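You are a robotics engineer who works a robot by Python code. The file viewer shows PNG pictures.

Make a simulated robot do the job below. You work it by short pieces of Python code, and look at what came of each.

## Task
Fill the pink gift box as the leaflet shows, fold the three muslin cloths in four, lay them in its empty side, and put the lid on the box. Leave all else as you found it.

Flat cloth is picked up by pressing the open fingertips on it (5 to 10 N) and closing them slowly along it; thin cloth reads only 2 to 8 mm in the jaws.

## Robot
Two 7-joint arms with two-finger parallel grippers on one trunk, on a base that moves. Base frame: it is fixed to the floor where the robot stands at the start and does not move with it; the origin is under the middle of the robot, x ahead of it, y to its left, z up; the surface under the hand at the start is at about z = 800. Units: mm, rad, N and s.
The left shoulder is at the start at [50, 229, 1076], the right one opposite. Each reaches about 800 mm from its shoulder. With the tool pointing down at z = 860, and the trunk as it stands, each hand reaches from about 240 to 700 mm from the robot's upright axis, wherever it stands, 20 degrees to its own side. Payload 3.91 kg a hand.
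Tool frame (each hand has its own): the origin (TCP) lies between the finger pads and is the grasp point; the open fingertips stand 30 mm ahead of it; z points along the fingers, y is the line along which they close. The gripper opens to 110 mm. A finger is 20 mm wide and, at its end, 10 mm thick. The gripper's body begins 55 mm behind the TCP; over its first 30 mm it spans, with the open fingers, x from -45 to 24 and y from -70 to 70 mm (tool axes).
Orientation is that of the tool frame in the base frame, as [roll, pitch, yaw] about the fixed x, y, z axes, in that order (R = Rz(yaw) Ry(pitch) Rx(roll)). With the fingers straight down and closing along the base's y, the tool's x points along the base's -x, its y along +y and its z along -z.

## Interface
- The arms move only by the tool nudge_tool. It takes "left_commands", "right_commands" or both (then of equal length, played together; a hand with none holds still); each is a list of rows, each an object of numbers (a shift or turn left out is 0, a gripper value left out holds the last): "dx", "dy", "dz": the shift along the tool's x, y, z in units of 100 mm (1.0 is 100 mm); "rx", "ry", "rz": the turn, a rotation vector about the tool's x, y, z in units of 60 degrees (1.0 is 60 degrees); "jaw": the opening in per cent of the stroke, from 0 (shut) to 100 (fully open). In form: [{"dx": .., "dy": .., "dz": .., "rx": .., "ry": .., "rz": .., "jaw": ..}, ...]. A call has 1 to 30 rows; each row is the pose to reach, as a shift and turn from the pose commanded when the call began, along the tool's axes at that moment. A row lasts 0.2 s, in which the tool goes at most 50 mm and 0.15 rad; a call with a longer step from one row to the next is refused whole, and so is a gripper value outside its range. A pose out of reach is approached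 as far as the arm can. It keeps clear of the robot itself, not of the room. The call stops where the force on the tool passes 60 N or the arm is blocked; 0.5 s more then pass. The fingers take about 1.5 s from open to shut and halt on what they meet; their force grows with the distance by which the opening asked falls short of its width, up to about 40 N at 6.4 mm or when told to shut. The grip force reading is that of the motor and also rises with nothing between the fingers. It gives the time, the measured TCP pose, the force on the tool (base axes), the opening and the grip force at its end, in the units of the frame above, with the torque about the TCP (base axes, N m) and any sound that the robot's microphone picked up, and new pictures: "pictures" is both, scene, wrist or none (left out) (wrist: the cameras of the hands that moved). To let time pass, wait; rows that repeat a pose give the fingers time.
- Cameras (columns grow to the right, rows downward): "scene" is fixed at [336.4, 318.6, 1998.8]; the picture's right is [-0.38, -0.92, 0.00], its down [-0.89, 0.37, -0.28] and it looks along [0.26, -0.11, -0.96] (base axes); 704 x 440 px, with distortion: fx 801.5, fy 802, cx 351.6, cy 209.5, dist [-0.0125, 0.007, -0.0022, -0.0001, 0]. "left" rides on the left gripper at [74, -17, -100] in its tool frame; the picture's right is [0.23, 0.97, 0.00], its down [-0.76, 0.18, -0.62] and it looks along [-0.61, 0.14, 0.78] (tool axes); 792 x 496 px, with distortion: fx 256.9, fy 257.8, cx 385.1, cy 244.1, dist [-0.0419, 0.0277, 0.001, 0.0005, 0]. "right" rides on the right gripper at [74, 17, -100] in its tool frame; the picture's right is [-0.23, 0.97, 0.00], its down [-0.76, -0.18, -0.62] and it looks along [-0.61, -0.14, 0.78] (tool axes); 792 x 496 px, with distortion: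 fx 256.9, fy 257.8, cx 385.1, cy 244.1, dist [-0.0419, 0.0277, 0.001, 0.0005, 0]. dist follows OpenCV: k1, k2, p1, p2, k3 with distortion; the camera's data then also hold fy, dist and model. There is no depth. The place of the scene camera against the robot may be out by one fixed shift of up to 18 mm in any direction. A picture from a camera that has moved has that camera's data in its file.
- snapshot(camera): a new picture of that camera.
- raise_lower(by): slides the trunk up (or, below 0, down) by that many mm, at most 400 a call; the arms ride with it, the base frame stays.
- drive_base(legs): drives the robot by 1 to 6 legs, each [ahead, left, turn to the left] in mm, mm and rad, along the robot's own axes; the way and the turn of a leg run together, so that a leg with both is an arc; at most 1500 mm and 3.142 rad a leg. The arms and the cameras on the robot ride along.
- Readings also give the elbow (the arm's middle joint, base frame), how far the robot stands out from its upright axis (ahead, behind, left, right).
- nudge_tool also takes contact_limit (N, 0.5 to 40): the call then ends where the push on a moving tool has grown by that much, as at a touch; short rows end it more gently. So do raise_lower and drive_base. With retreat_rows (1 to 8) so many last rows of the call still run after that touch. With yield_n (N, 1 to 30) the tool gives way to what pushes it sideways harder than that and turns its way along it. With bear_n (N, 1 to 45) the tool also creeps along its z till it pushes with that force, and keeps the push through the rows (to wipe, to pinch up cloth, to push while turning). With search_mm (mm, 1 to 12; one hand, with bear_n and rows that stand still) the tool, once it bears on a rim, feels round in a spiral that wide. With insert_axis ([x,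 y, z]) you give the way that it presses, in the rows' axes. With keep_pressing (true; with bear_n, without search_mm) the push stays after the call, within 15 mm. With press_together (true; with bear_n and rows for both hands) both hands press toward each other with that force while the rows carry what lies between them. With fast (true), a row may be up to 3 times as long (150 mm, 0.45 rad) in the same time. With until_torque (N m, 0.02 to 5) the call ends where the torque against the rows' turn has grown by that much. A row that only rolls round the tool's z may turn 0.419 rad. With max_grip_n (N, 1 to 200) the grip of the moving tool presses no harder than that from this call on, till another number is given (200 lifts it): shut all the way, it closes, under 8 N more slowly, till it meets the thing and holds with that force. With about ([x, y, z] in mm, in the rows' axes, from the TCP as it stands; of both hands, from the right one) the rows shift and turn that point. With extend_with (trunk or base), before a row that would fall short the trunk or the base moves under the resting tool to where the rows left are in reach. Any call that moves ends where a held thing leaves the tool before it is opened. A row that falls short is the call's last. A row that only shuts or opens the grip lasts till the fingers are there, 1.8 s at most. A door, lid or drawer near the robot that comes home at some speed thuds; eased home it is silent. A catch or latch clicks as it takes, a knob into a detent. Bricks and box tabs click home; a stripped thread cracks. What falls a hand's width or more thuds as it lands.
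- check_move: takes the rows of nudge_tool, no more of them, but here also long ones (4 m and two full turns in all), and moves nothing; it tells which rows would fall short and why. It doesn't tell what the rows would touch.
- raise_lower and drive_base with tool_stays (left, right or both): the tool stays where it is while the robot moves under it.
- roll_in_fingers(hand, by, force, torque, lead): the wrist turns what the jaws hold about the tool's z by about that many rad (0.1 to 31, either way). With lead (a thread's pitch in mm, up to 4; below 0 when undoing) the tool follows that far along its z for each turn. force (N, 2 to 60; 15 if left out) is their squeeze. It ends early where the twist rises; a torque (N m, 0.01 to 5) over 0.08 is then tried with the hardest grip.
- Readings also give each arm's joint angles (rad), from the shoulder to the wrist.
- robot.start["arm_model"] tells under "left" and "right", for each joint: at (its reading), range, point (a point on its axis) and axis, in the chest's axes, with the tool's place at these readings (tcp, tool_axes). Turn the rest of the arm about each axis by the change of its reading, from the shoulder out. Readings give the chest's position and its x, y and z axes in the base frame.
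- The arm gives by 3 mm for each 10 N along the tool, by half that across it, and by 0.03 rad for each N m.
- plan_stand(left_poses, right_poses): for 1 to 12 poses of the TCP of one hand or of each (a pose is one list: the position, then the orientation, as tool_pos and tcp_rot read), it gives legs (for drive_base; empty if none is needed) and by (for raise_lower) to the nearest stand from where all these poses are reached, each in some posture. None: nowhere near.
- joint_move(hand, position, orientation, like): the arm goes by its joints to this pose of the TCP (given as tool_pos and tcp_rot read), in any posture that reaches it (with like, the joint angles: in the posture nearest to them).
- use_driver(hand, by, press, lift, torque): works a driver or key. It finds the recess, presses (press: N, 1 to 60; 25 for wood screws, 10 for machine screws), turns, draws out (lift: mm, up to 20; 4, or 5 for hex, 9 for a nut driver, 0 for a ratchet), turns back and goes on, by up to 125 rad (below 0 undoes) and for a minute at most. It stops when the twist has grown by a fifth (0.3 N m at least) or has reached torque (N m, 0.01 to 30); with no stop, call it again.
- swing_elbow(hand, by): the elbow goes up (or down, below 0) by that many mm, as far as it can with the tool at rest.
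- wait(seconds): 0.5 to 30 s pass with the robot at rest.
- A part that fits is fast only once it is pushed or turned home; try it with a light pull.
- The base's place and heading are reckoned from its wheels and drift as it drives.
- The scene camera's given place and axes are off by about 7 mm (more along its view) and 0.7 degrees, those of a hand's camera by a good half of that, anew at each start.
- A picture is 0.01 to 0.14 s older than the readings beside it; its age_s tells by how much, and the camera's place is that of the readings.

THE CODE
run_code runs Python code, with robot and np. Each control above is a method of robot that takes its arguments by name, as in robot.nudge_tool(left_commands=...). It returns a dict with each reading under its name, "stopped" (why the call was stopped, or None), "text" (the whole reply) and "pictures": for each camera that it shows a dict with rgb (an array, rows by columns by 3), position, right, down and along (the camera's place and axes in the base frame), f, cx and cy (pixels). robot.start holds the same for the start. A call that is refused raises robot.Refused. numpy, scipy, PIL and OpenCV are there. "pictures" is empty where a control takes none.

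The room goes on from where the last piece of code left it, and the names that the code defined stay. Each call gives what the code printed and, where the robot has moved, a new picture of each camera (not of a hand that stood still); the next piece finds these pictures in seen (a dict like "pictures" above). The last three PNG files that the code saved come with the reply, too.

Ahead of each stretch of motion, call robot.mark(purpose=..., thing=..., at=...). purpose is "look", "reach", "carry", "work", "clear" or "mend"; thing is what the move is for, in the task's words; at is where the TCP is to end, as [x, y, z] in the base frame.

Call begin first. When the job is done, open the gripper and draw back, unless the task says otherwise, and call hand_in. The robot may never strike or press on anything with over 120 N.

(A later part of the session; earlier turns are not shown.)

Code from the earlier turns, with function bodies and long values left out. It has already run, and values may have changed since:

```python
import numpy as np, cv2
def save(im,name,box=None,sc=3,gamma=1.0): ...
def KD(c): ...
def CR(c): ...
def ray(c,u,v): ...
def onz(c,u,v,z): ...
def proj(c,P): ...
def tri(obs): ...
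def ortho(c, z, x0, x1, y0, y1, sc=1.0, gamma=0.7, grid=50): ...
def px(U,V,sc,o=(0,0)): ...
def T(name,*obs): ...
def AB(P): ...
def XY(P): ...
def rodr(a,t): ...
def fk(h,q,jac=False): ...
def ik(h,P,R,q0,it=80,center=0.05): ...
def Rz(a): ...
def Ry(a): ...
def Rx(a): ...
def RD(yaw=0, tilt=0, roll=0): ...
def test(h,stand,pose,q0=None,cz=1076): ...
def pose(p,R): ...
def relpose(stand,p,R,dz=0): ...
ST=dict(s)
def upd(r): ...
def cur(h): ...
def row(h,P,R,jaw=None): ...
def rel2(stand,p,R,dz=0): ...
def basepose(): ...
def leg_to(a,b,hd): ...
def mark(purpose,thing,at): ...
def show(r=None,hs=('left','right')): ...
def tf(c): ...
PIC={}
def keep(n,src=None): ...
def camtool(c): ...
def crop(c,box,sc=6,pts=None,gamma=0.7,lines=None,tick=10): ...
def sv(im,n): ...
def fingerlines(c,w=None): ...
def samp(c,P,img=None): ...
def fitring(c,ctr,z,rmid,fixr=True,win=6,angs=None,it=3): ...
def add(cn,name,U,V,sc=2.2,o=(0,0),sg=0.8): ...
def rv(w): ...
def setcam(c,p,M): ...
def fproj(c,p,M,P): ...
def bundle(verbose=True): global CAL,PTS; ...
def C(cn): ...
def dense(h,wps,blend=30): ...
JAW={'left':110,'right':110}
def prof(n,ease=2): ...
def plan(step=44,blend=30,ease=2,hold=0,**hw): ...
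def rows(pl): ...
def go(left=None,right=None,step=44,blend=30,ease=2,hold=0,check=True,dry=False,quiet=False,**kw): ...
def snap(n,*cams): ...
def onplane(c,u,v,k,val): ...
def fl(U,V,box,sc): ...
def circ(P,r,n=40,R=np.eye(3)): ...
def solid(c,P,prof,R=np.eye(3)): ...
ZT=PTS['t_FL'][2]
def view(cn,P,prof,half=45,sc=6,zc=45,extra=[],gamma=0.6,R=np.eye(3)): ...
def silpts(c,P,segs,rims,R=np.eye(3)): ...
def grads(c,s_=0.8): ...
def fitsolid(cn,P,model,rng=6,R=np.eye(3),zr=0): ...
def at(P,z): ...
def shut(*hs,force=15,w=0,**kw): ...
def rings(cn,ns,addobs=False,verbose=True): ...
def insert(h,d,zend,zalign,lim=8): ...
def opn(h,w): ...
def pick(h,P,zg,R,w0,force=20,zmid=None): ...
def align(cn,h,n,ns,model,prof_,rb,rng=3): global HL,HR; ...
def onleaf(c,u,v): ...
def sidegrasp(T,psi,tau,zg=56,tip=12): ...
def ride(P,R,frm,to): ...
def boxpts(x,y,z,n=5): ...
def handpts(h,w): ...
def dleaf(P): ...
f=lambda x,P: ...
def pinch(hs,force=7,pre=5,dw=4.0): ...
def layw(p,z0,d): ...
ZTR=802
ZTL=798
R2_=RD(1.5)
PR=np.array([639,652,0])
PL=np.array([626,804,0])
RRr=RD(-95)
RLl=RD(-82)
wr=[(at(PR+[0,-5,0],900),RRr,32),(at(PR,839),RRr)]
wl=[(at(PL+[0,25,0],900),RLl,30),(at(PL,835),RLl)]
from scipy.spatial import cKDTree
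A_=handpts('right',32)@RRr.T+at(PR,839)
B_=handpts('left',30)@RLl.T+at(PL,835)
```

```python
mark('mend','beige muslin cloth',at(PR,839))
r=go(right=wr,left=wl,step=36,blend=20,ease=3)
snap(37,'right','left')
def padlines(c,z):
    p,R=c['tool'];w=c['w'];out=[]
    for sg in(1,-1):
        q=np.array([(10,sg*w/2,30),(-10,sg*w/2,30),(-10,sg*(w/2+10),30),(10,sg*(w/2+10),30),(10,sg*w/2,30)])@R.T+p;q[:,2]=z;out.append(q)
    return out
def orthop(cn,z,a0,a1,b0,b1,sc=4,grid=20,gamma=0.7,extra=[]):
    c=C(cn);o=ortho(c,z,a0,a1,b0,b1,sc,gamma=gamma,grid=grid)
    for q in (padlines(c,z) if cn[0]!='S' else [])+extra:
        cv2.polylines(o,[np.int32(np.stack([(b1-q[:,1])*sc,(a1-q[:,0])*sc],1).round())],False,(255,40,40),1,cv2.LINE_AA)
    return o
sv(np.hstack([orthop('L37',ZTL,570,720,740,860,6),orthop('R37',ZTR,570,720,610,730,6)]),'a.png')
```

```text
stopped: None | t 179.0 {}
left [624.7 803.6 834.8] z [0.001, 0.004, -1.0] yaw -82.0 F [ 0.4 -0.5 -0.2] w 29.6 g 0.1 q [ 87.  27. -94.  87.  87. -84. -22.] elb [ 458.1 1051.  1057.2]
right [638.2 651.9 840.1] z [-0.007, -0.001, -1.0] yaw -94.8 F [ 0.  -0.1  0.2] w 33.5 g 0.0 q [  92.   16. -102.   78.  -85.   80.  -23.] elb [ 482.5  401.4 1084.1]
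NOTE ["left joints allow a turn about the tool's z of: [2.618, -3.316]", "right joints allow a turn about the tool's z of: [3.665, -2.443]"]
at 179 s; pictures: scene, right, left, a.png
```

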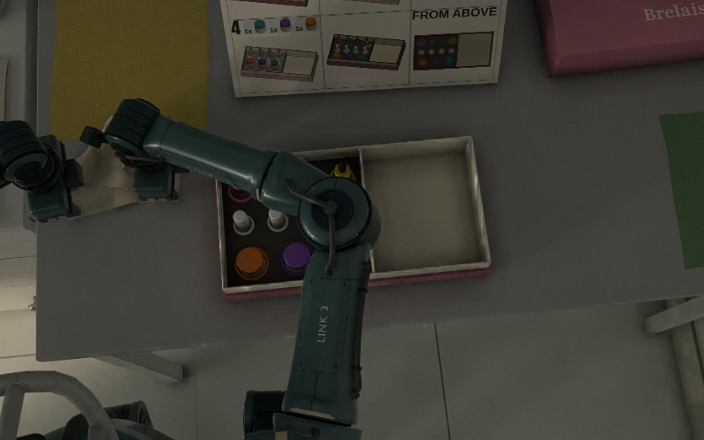

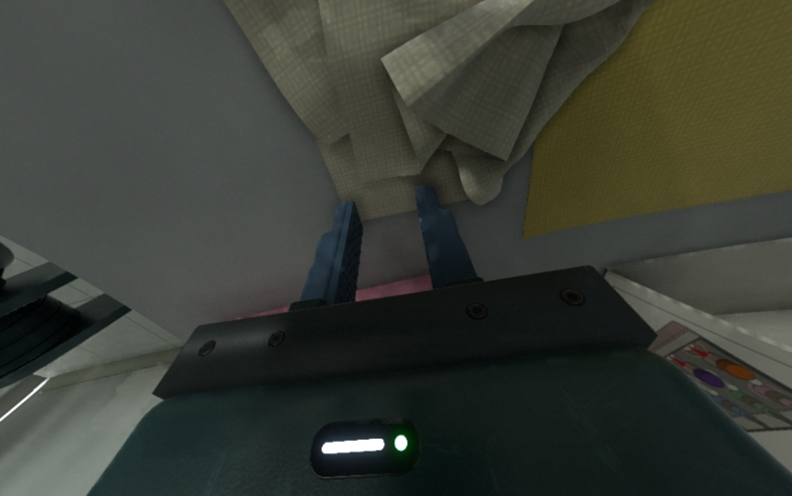

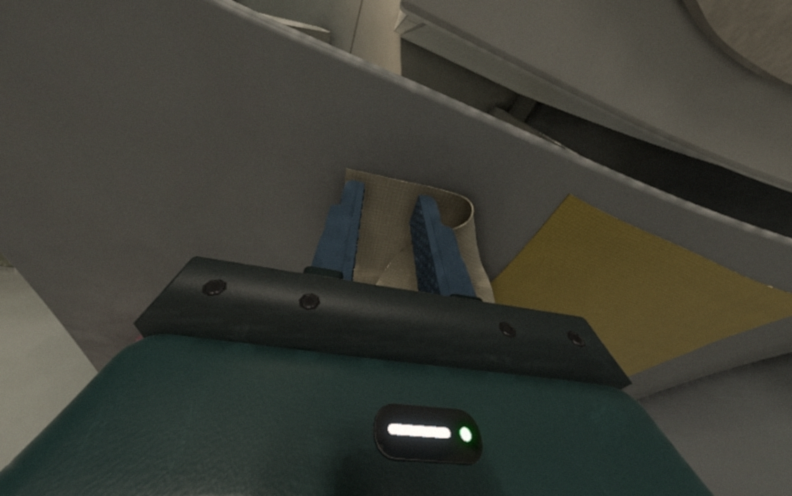

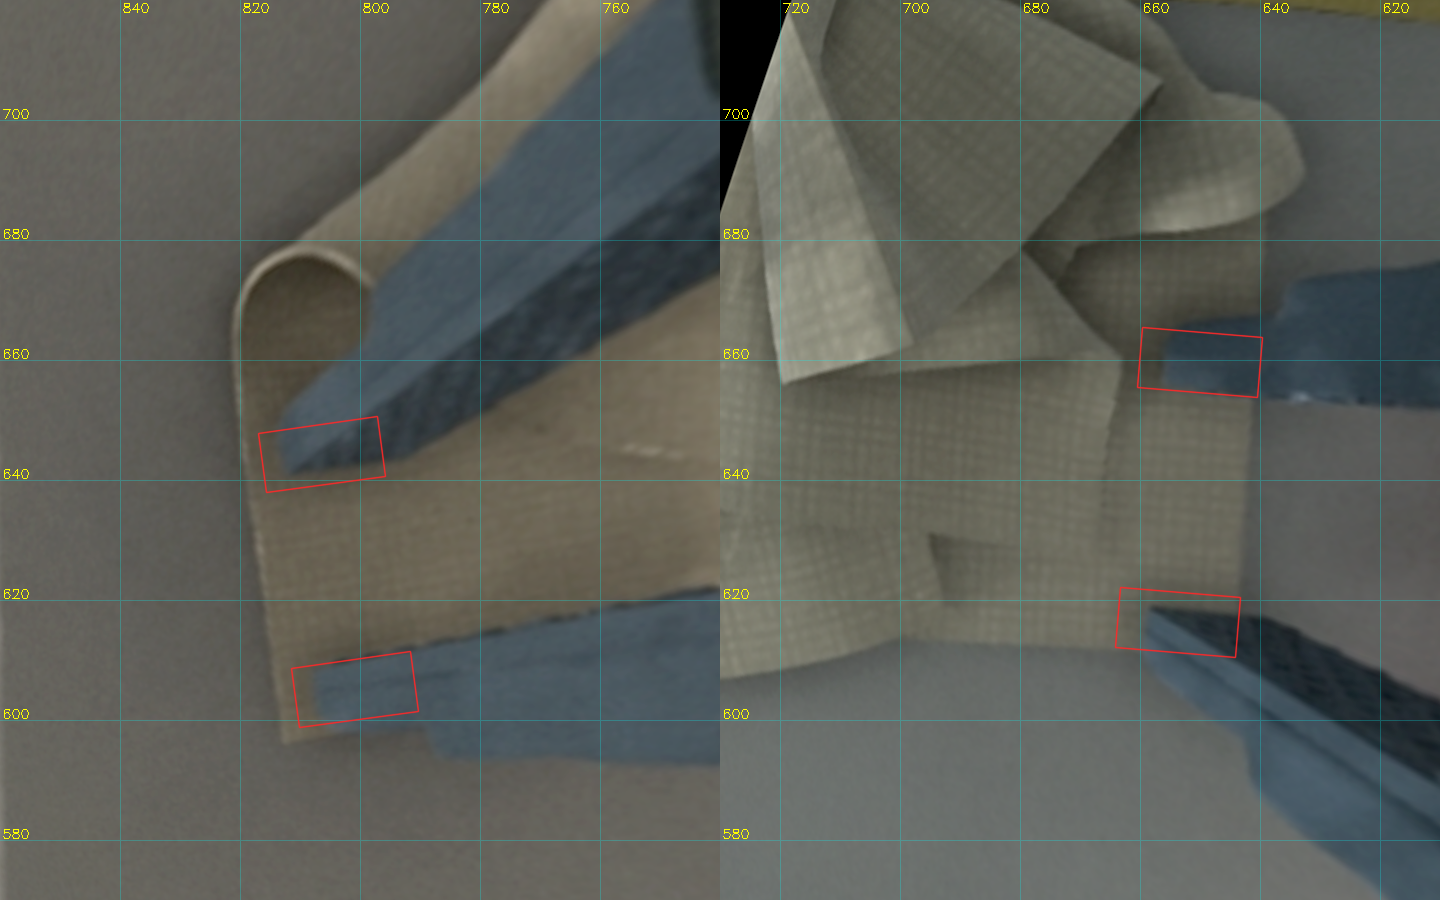

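```python
mark('mend','beige muslin cloth',at(PR,833))
r=pinch(['left','right'],force=7,pre=5)
pl_,_=cur('left');pr_,_=cur('right');Z0={'left':pl_[2],'right':pr_[2]}
RF=RD(-90)
r=go(left=[((618,818,Z0['left']+55),RF)],right=[((620,632,Z0['right']+55),RF)],step=14)
```

```text
stopped: None | t 183.1 {}
left [625.4 803.8 828.9] z [0.002, -0.003, -1.0] yaw -82.0 F [ 0.1 -0.5  7.4] w 1.8 g 40.1 q [ 86.  28. -94.  87.  86. -84. -23.] elb [ 457.8 1051.9 1051.9]
right [637.7 652.6 833.8] z [0.002, 0.003, -1.0] yaw -95.0 F [-0.3  0.3  6.9] w 1.8 g 39.7 q [  92.   16. -102.   78.  -86.   78.  -23.] elb [ 482.5  401.3 1080.1]
[]
stopped: None | t 184.9 {}
left [618.1 818.2 880.8] z [0.001, 0.004, -1.0] yaw -89.8 F [ 0.6 -0.2 -0.5] w 1.8 g 39.9 q [ 90.  31. -91.  91.  90. -89. -30.] elb [ 451.1 1067.7 1075. ]
right [620.  631.2 885.6] z [-0.004, -0.002, -1.0] yaw -89.9 F [-0.1 -0.  -0.4] w 1.8 g 40.1 q [  97.   22. -100.   86.  -83.   83.  -26.] elb [ 473.3  371.6 1108. ]
NOTE ["left joints allow a turn about the tool's z of: [2.443, -3.491]", "right joints allow a turn about the tool's z of: [3.491, -2.443]"]
at 185 s; pictures: scene, right, left
```

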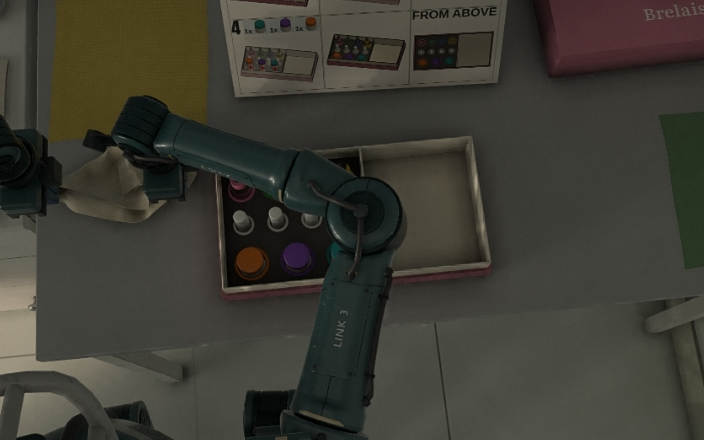

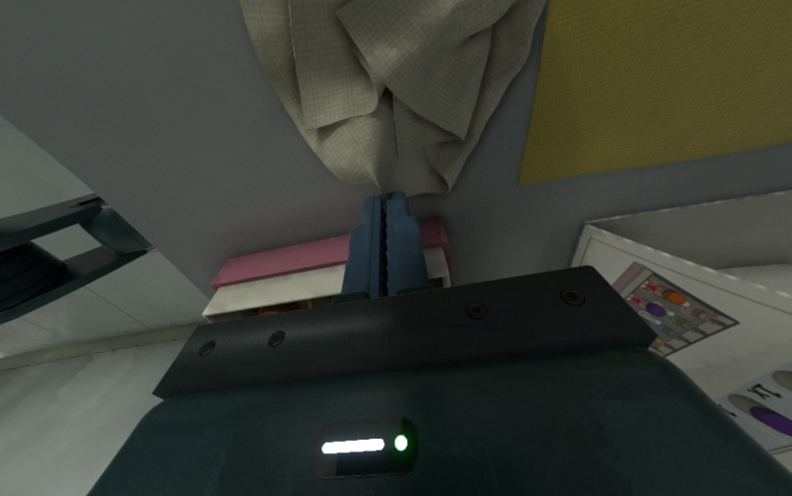

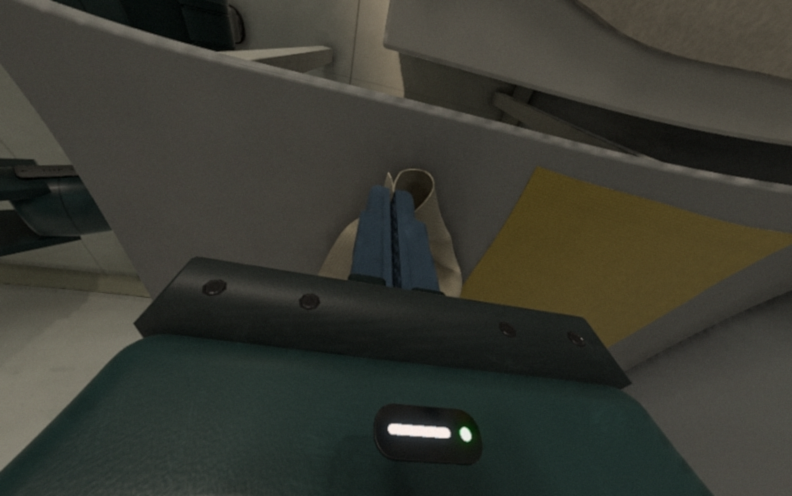

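```python
mark('mend','beige muslin cloth',(675,605,1070))
r=go(left=[((630,828,Z0['left']+120),RF),((676,828,Z0['left']+238),RF)],right=[((630,605,Z0['right']+120),RF),((675,605,Z0['right']+238),RF)],step=26,blend=25)
```

```text
stopped: None | t 187.6 {}
left [ 676.4  827.6 1066.1] z [-0.002, 0.002, -1.0] yaw -90.2 F [1.1 0.1 0.1] w 1.8 g 39.9 q [ 107.   20.  -84.   63.   99. -107.  -46.] elb [ 459.5 1013.8 1165. ]
right [ 676.3  605.8 1071.4] z [-0.005, -0.002, -1.0] yaw -89.8 F [-0.2 -0.2 -0.3] w 1.8 g 40.4 q [111.  15. -92.  60. -74. 104. -43.] elb [ 463.8  407.3 1187. ]
NOTE ["left joints allow a turn about the tool's z of: [2.094, -3.84]", "right joints allow a turn about the tool's z of: [3.84, -2.269]"]
at 188 s; pictures: scene, right, left
```

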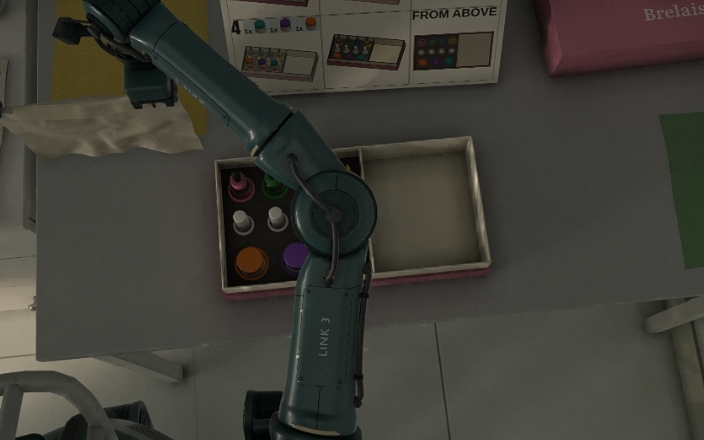

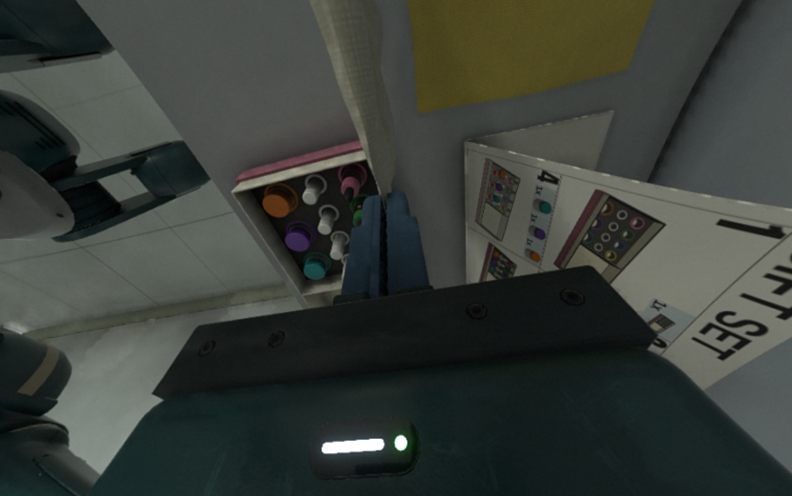

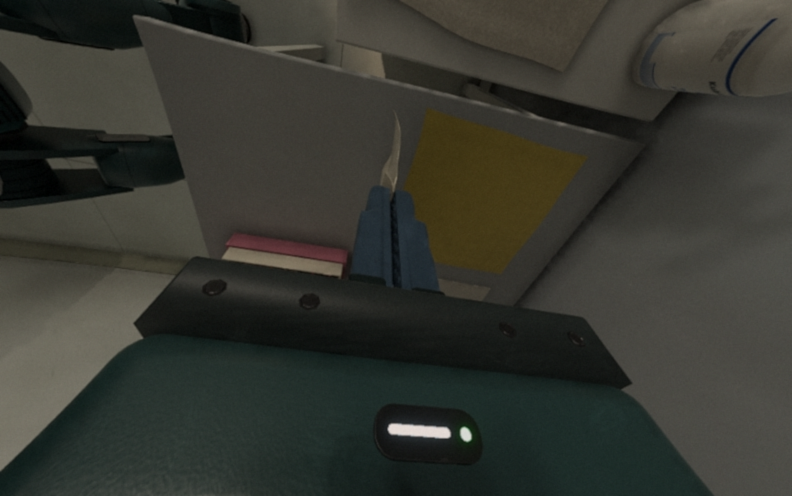

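```python
def lw(b,z0): return [((652,b,z0+212),RF),((432,b,z0+15),RF),((441,b,z0+2),RF)]
mark('mend','beige muslin cloth',(441,605,836))
r=go(left=lw(828,Z0['left']),right=lw(605,Z0['right']),step=20,blend=5,ease=3)
r=upd(robot.nudge_tool(left_commands=[dict(jaw=28)],right_commands=[dict(jaw=28)]));JAW.update(left=30.8,right=30.8)
r=go(left=[((440,828,Z0['left']+40),RF),((540,806,Z0['left']+70),RF,44)],right=[((440,606,Z0['right']+40),RF),((540,630,Z0['right']+70),RF,44)],step=30,blend=15)
snap(38,'scene','left','right')
sv(np.hstack([orthop('L38',ZTL,380,720,700,880,3),orthop('R38',ZTR,380,720,560,740,3)]),'a.png')
sv(orthop('S38',ZT+1,380,720,560,880,3),'b.png')
```

```text
stopped: None | t 192.4 {}
left [440.5 828.3 830.5] z [-0.001, 0.0, -1.0] yaw -90.3 F [0.4 0.  0.1] w 1.8 g 40.0 q [ 85.  44. -97. 131.  80. -84.  -2.] elb [ 410.1 1125.3 1052.9]
right [441.8 605.3 834.6] z [-0.002, -0.002, -1.0] yaw -89.9 F [ 0.   0.  -0.2] w 1.8 g 40.1 q [  95.   33. -106.  128.  -95.   77.    5.] elb [ 448.8  313.4 1095.2]
NOTE ["left joints allow a turn about the tool's z of: [2.967, -3.142]", "right joints allow a turn about the tool's z of: [2.967, -2.967]"]
stopped: None | t 195.1 {}
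left [540.1 806.2 899.5] z [-0.001, -0.0, -1.0] yaw -89.8 F [ 0.5  0.1 -0.1] w 44.5 g 0.0 q [ 92.  35. -90. 110.  92. -90. -16.] elb [ 438.5 1088.8 1086.9]
right [539.3 629.7 904.5] z [0.007, 0.004, -1.0] yaw -90.2 F [-0.3 -0.2 -0.2] w 43.7 g 0.0 q [101.  28. -99. 107. -82.  83. -11.] elb [ 458.4  341.2 1127. ]
NOTE ["left joints allow a turn about the tool's z of: [2.618, -3.316]", "right joints allow a turn about the tool's z of: [3.665, -2.793]"]
at 195 s; pictures: scene, right, left, a.png, b.png
```

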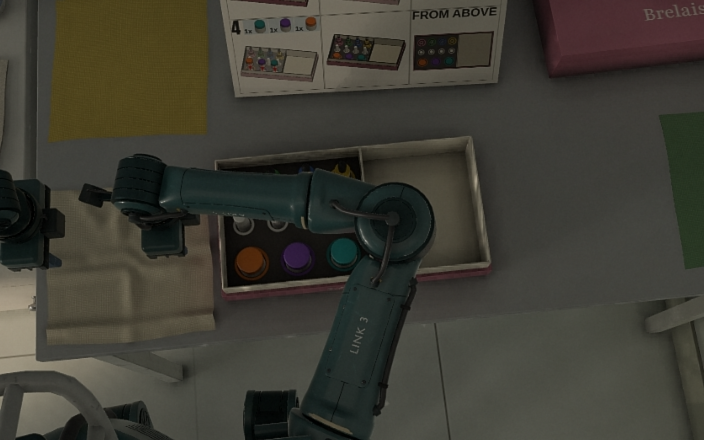

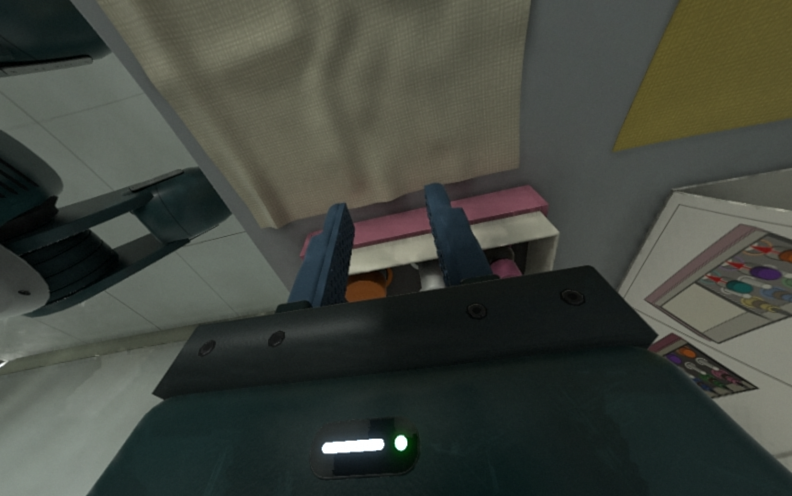

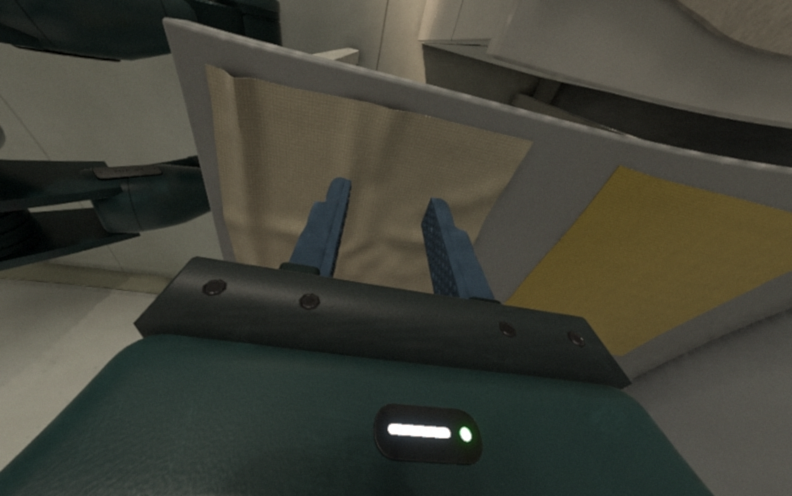

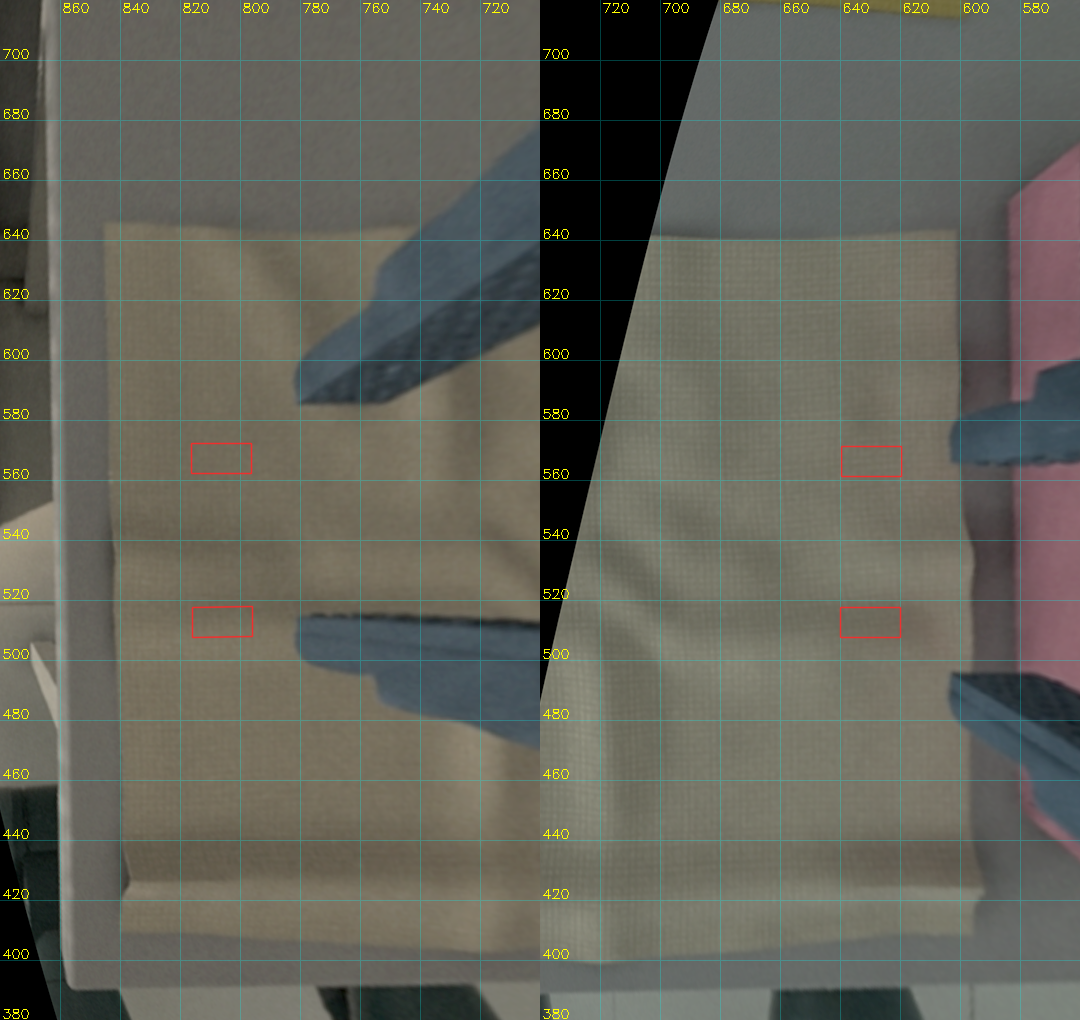

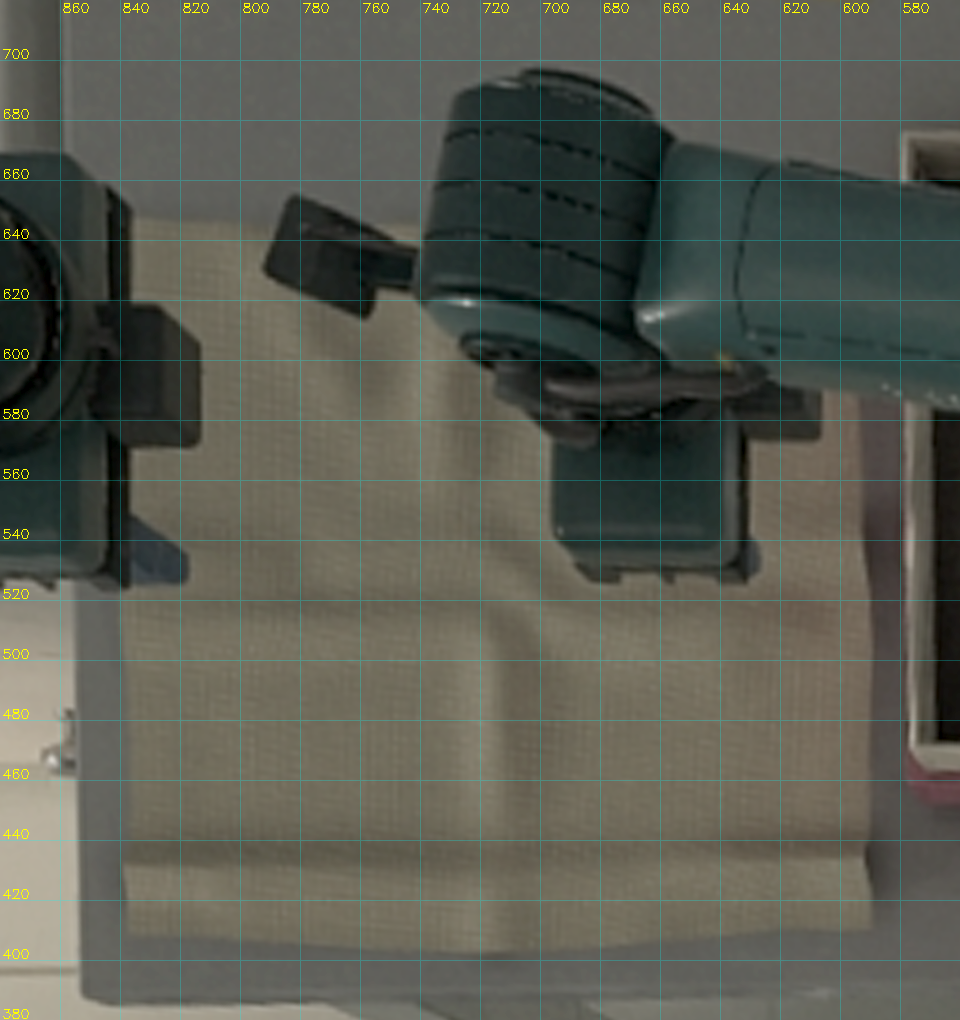

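```python
PR=np.array([515.5,634,0]);PL=np.array([518.5,808,0])
mark('work','beige muslin cloth',at(PR,834))
r=go(right=[(at(PR,870),RF),(at(PR,839),RF)],left=[(at(PL,866),RF),(at(PL,835),RF)],step=22,blend=15,quiet=True)
r=pinch(['left','right'],force=7,pre=4)
assert ST['left_gripper_width']>1 and ST['right_gripper_width']>1
pl_,_=cur('left');pr_,_=cur('right');Z0={'left':pl_[2],'right':pr_[2]}
mark('work','beige muslin cloth',pr_+[0,-2,125])
r=go(left=[(pl_+[0,2,127],RF)],right=[(pr_+[0,-2,127],RF)],step=18,ease=2)
```

```text
NOTE ["left joints allow a turn about the tool's z of: [2.793, -3.142]", "right joints allow a turn about the tool's z of: [3.142, -2.793]"]
stopped: None | t 205.4 {}
left [518.7 807.6 829.3] z [-0.001, -0.003, -1.0] yaw -89.9 F [-1.   1.2  9.1] w 1.8 g 21.2 q [ 84.  37. -95. 114.  83. -84. -13.] elb [ 433.8 1095.  1050.1]
right [514.8 634.6 833.5] z [0.001, 0.0, -1.0] yaw -89.8 F [0.1 0.1 5.3] w 2.1 g 9.0 q [  94.   27. -104.  111.  -91.   77.   -6.] elb [ 465.1  346.5 1090. ]
[]
stopped: None | t 207.8 {}
left [518.7 809.3 953. ] z [-0.002, 0.004, -1.0] yaw -89.8 F [ 0.1 -0.5 -0.6] w 1.8 g 21.3 q [ 97.  37. -85. 113.  98. -96. -13.] elb [ 432.7 1094.4 1109.9]
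right [515.6 632.6 957.2] z [-0.002, -0.004, -1.0] yaw -90.2 F [ 0.1  0.5 -0.2] w 2.1 g 9.3 q [105.  28. -93. 110. -76.  89.  -8.] elb [ 453.8  339.  1148. ]
NOTE ["left joints allow a turn about the tool's z of: [2.793, -3.316]", "right joints allow a turn about the tool's z of: [3.665, -2.793]"]
at 208 s; pictures: scene, right, left
```

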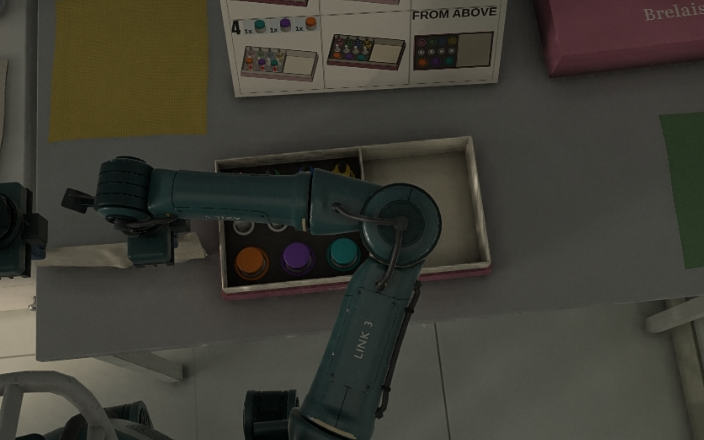

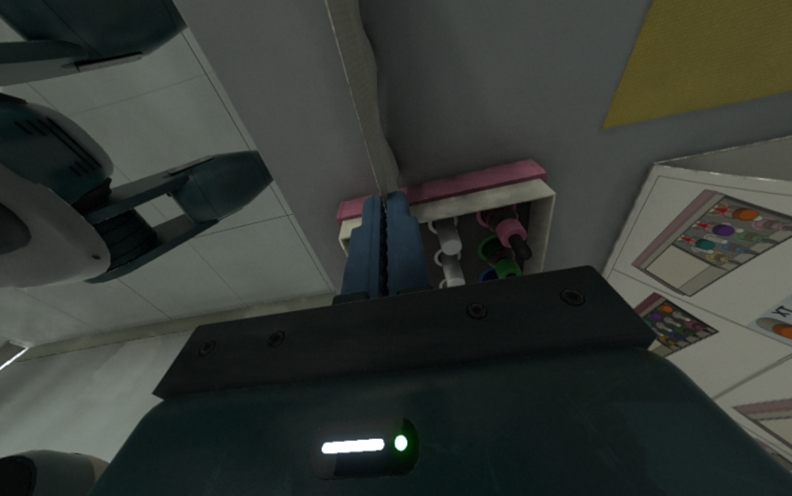

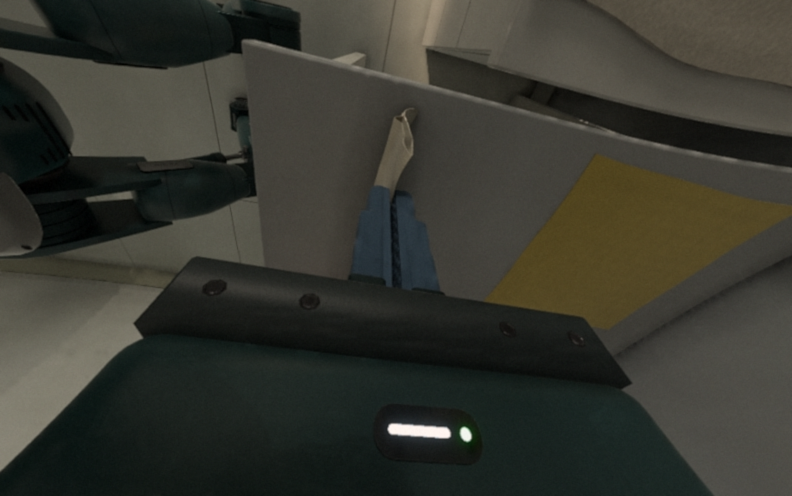

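```python
keep(39);c=C('L39')
for p in((414,108),(403,113),(398,118)):print(onplane(c,*p,1,843))
sv(np.hstack([crop(PIC['L39'],(350,80,450,220),7,gamma=0.55),crop(PIC['R39'],(310,0,450,210),14/3,gamma=0.55)[:980]]),'a.png')
```

```text
[534.3 843.  810.9]
[522.8 843.  843.5]
[518.1 843.  864.3]
at 208 s; pictures: a.png
```

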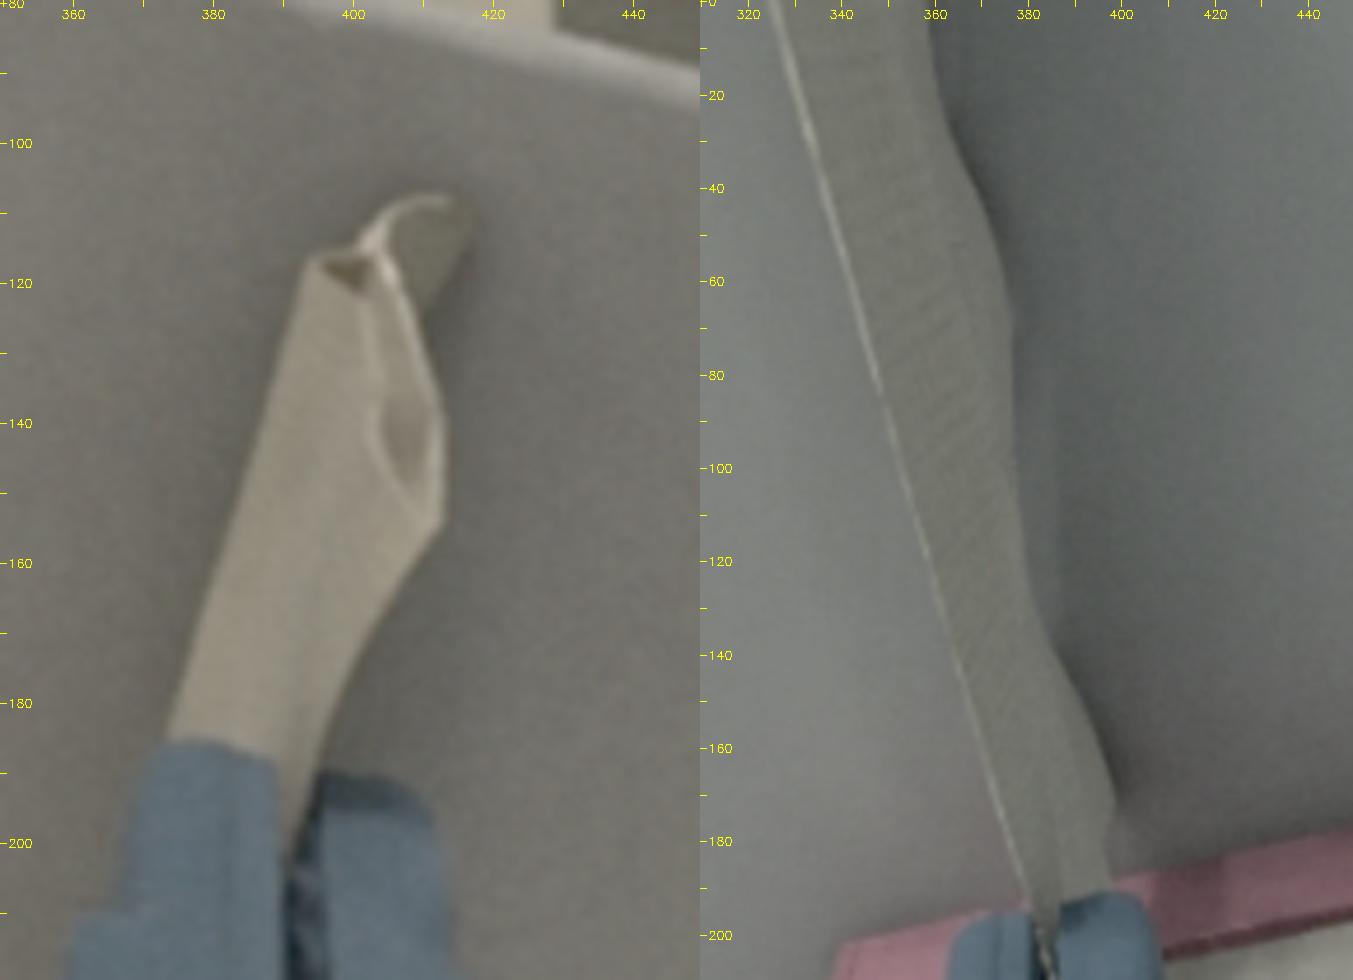

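```python
pl_,_=cur('left');pr_,_=cur('right')
def layw(p,z0): return [(p+[14,0,12],RF),(p+[46,0,-10],RF),(at(p+[160,0,0],z0+7),RF)]
mark('work','beige muslin cloth',at(pr_+[160,0,0],840))
r=go(left=layw(pl_,Z0['left']),right=layw(pr_,Z0['right']),step=15,blend=8,ease=2,quiet=True)
pl_,_=cur('left');pr_,_=cur('right')
mark('clear','beige muslin cloth',pr_+[22,0,70])
r=upd(robot.nudge_tool(left_commands=[dict(jaw=18)],right_commands=[dict(jaw=18)]));JAW.update(left=19.8,right=19.8)
r=go(left=[(pl_+[20,0,5],RF),(pl_+[24,0,75],RF)],right=[(pr_+[20,0,5],RF),(pr_+[24,0,75],RF)],step=16,blend=8,ease=2)
snap(40,'scene','left','right')
sv(orthop('S40',ZT+1,520,740,560,880,4),'b.png')
sv(np.hstack([orthop('L40',ZTL,520,740,700,880,4),orthop('R40',ZTR,520,740,560,740,4)]),'a.png')
```

```text
NOTE ["left joints allow a turn about the tool's z of: [2.269, -3.665]", "right joints allow a turn about the tool's z of: [3.665, -2.269]"]
stopped: None | t 214.6 {}
left [703.3 809.1 911. ] z [-0.001, -0.002, -1.0] yaw -89.8 F [ 0.2 -0.  -0.5] w 20.0 g 0.1 q [ 92.  18. -89.  63.  91. -92. -45.] elb [ 474.8 1004.8 1088.1]
right [699.3 633.2 915.3] z [0.004, 0.002, -1.0] yaw -89.8 F [ 0.2 -0.3 -0.3] w 20.0 g 0.1 q [ 97.  12. -97.  61. -81.  88. -42.] elb [ 484.9  421.9 1112. ]
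NOTE ["left joints allow a turn about the tool's z of: [2.094, -3.665]", "right joints allow a turn about the tool's z of: [4.014, -2.269]"]
at 215 s; pictures: scene, right, left, b.png, a.png
```

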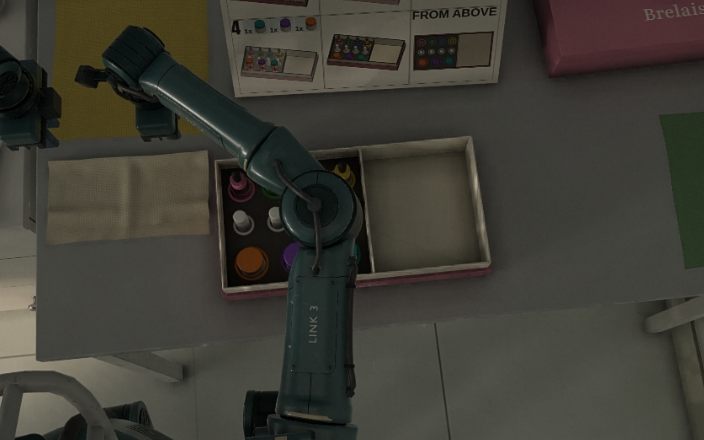

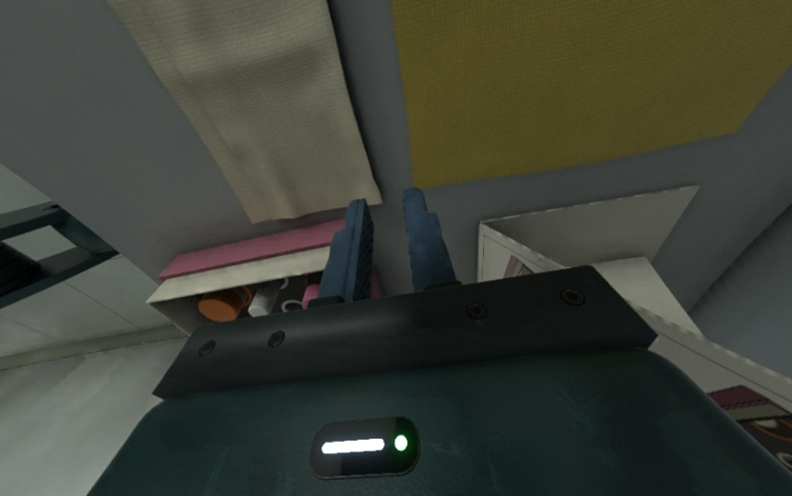

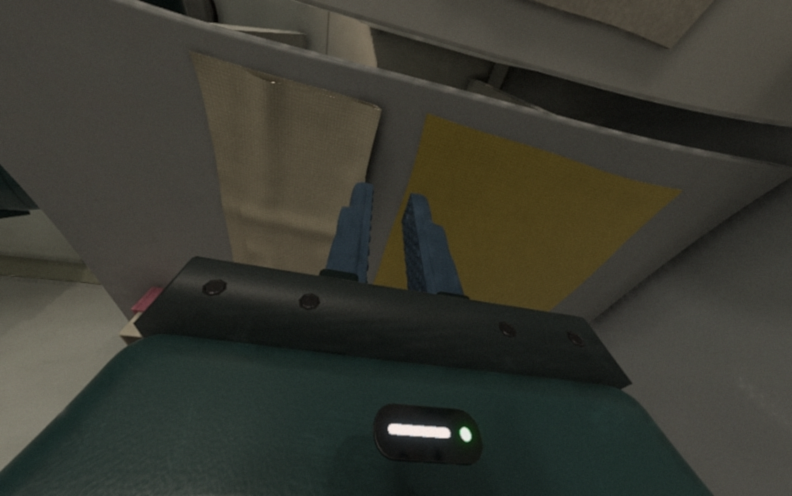

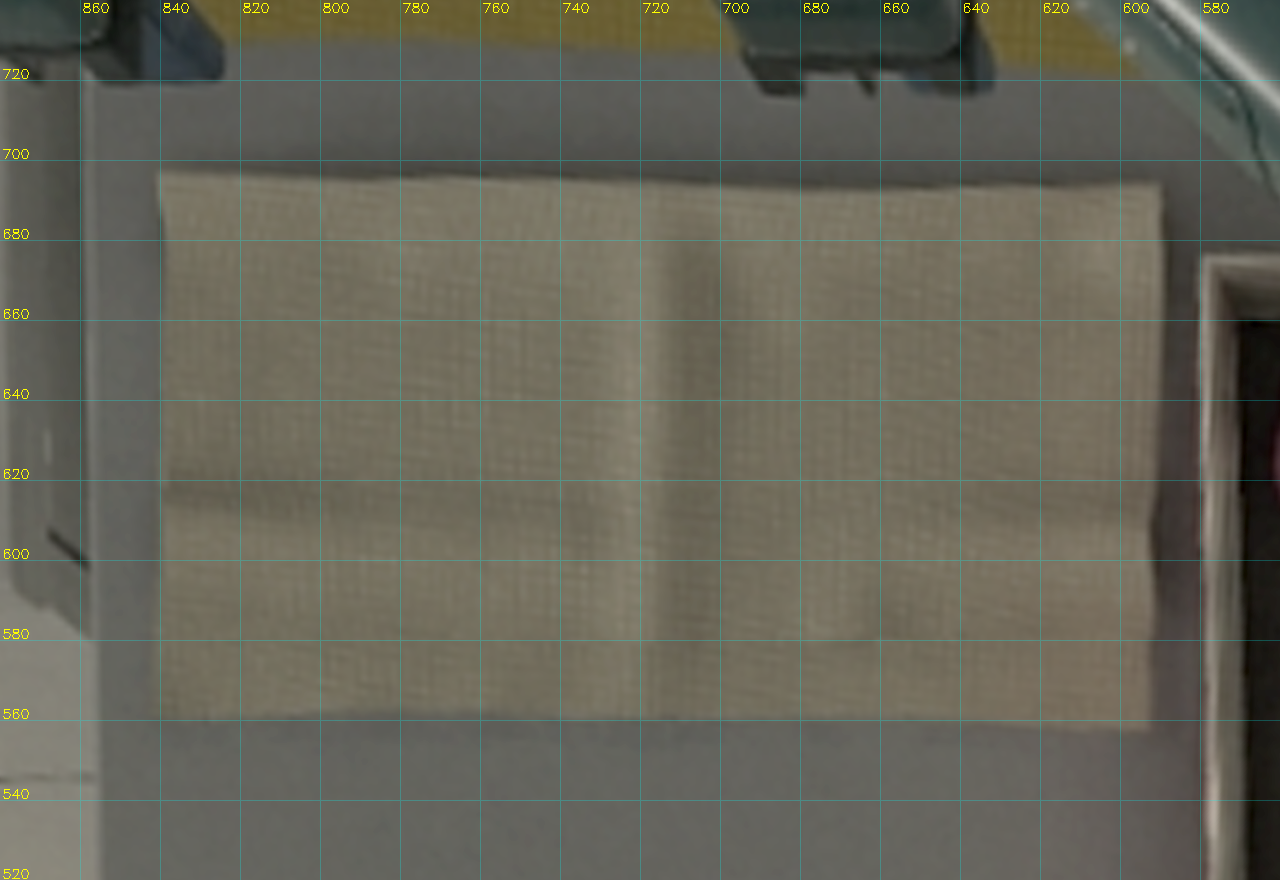

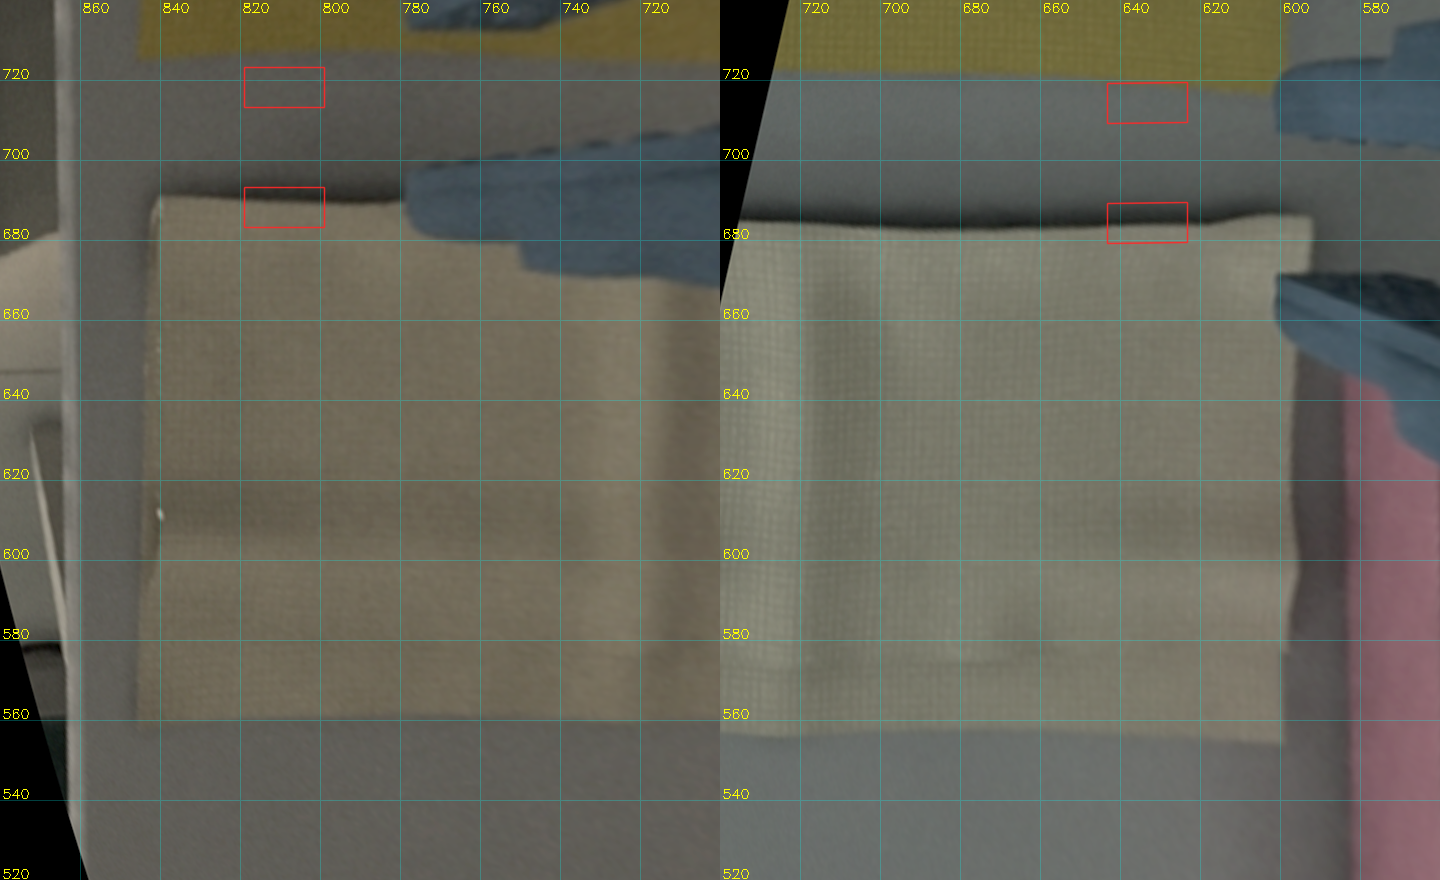

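```python
PN=np.array([561,720.5,0]);PF=np.array([676,720.5,0])
def bb(tn,tf_): return RD(0,tn),RD(-180,tf_)
for tn,tf_ in((0,0),(3,5),(5,10)):
    RN,RFa=bb(tn,tf_)
    wr=[((600,660,905),RD(-30),30),(at(PN,880),RN,40),(at(PN,840),RN)];wl=[((700,790,905),RD(-150),30),(at(PF,878),RFa,40),(at(PF,840),RFa)]
    print(tn,tf_);go(right=wr,left=wl,step=40,blend=15,ease=2,dry=True)
    pl=plan(40,15,2,right=wr,left=wl)
    print([round(cKDTree(handpts('right',40)@a[1].T+a[0]).query(handpts('left',40)@b[1].T+b[0])[0].min()) for a,b in zip(pl['right'],pl['left'])])
```

```text
0 0
16 rows: every row is in reach
[31, 24, 21, 22, 32, 42, 42, 44, 44, 35, 22, 21, 19, 21, 21, 21]
3 5
16 rows: every row is in reach
[31, 24, 21, 22, 32, 42, 42, 44, 44, 34, 25, 25, 25, 32, 33, 33]
5 10
17 rows: every row is in reach
[31, 25, 21, 21, 29, 41, 41, 43, 44, 43, 29, 27, 28, 31, 39, 40, 40]
at 215 s; pictures: scene
```

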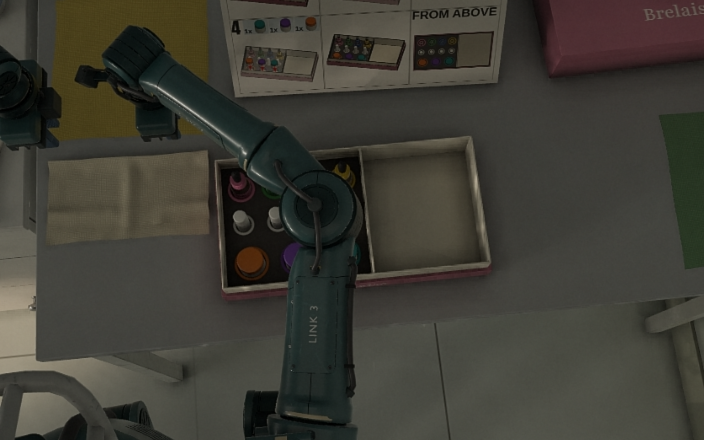

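```python
RN,RFa=bb(0,0)
wr=[((600,660,905),RD(-30),30),(at(PN,880),RN,42),(at(PN,841),RN)];wl=[((700,790,905),RD(-150),30),(at(PF,878),RFa,42),(at(PF,842),RFa)]
mark('reach','beige muslin cloth',at(PN,834))
r=go(right=wr,left=wl,step=40,blend=15,ease=2)
snap(41,'right','left')
sv(np.vstack([orthop('L41',ZTL+2,600,730,570,870,5),orthop('R41',ZTR,520,650,570,870,5)]),'a.png')
```

```text
stopped: None | t 218.2 {}
left [675.3 720.3 841.6] z [-0.002, 0.002, -1.0] yaw 180.0 F [ 0.9 -0.  -0.1] w 41.9 g 0.1 q [  86.    8.  -91.   63.   87.  -87. -126.] elb [ 483.5  950.1 1051. ]
right [561.5 720.7 840.7] z [0.002, -0.004, -1.0] yaw -0.3 F [-0.3  0.1  0.2] w 42.1 g 0.1 q [  91.   10.  -99.   89.  -89.   81. -100.] elb [ 487.7  433.2 1075.8]
NOTE ["left joints allow a turn about the tool's z of: [0.698, -2.618]", "right joints allow a turn about the tool's z of: [4.712, -1.222]"]
at 218 s; pictures: scene, right, left, a.png
```

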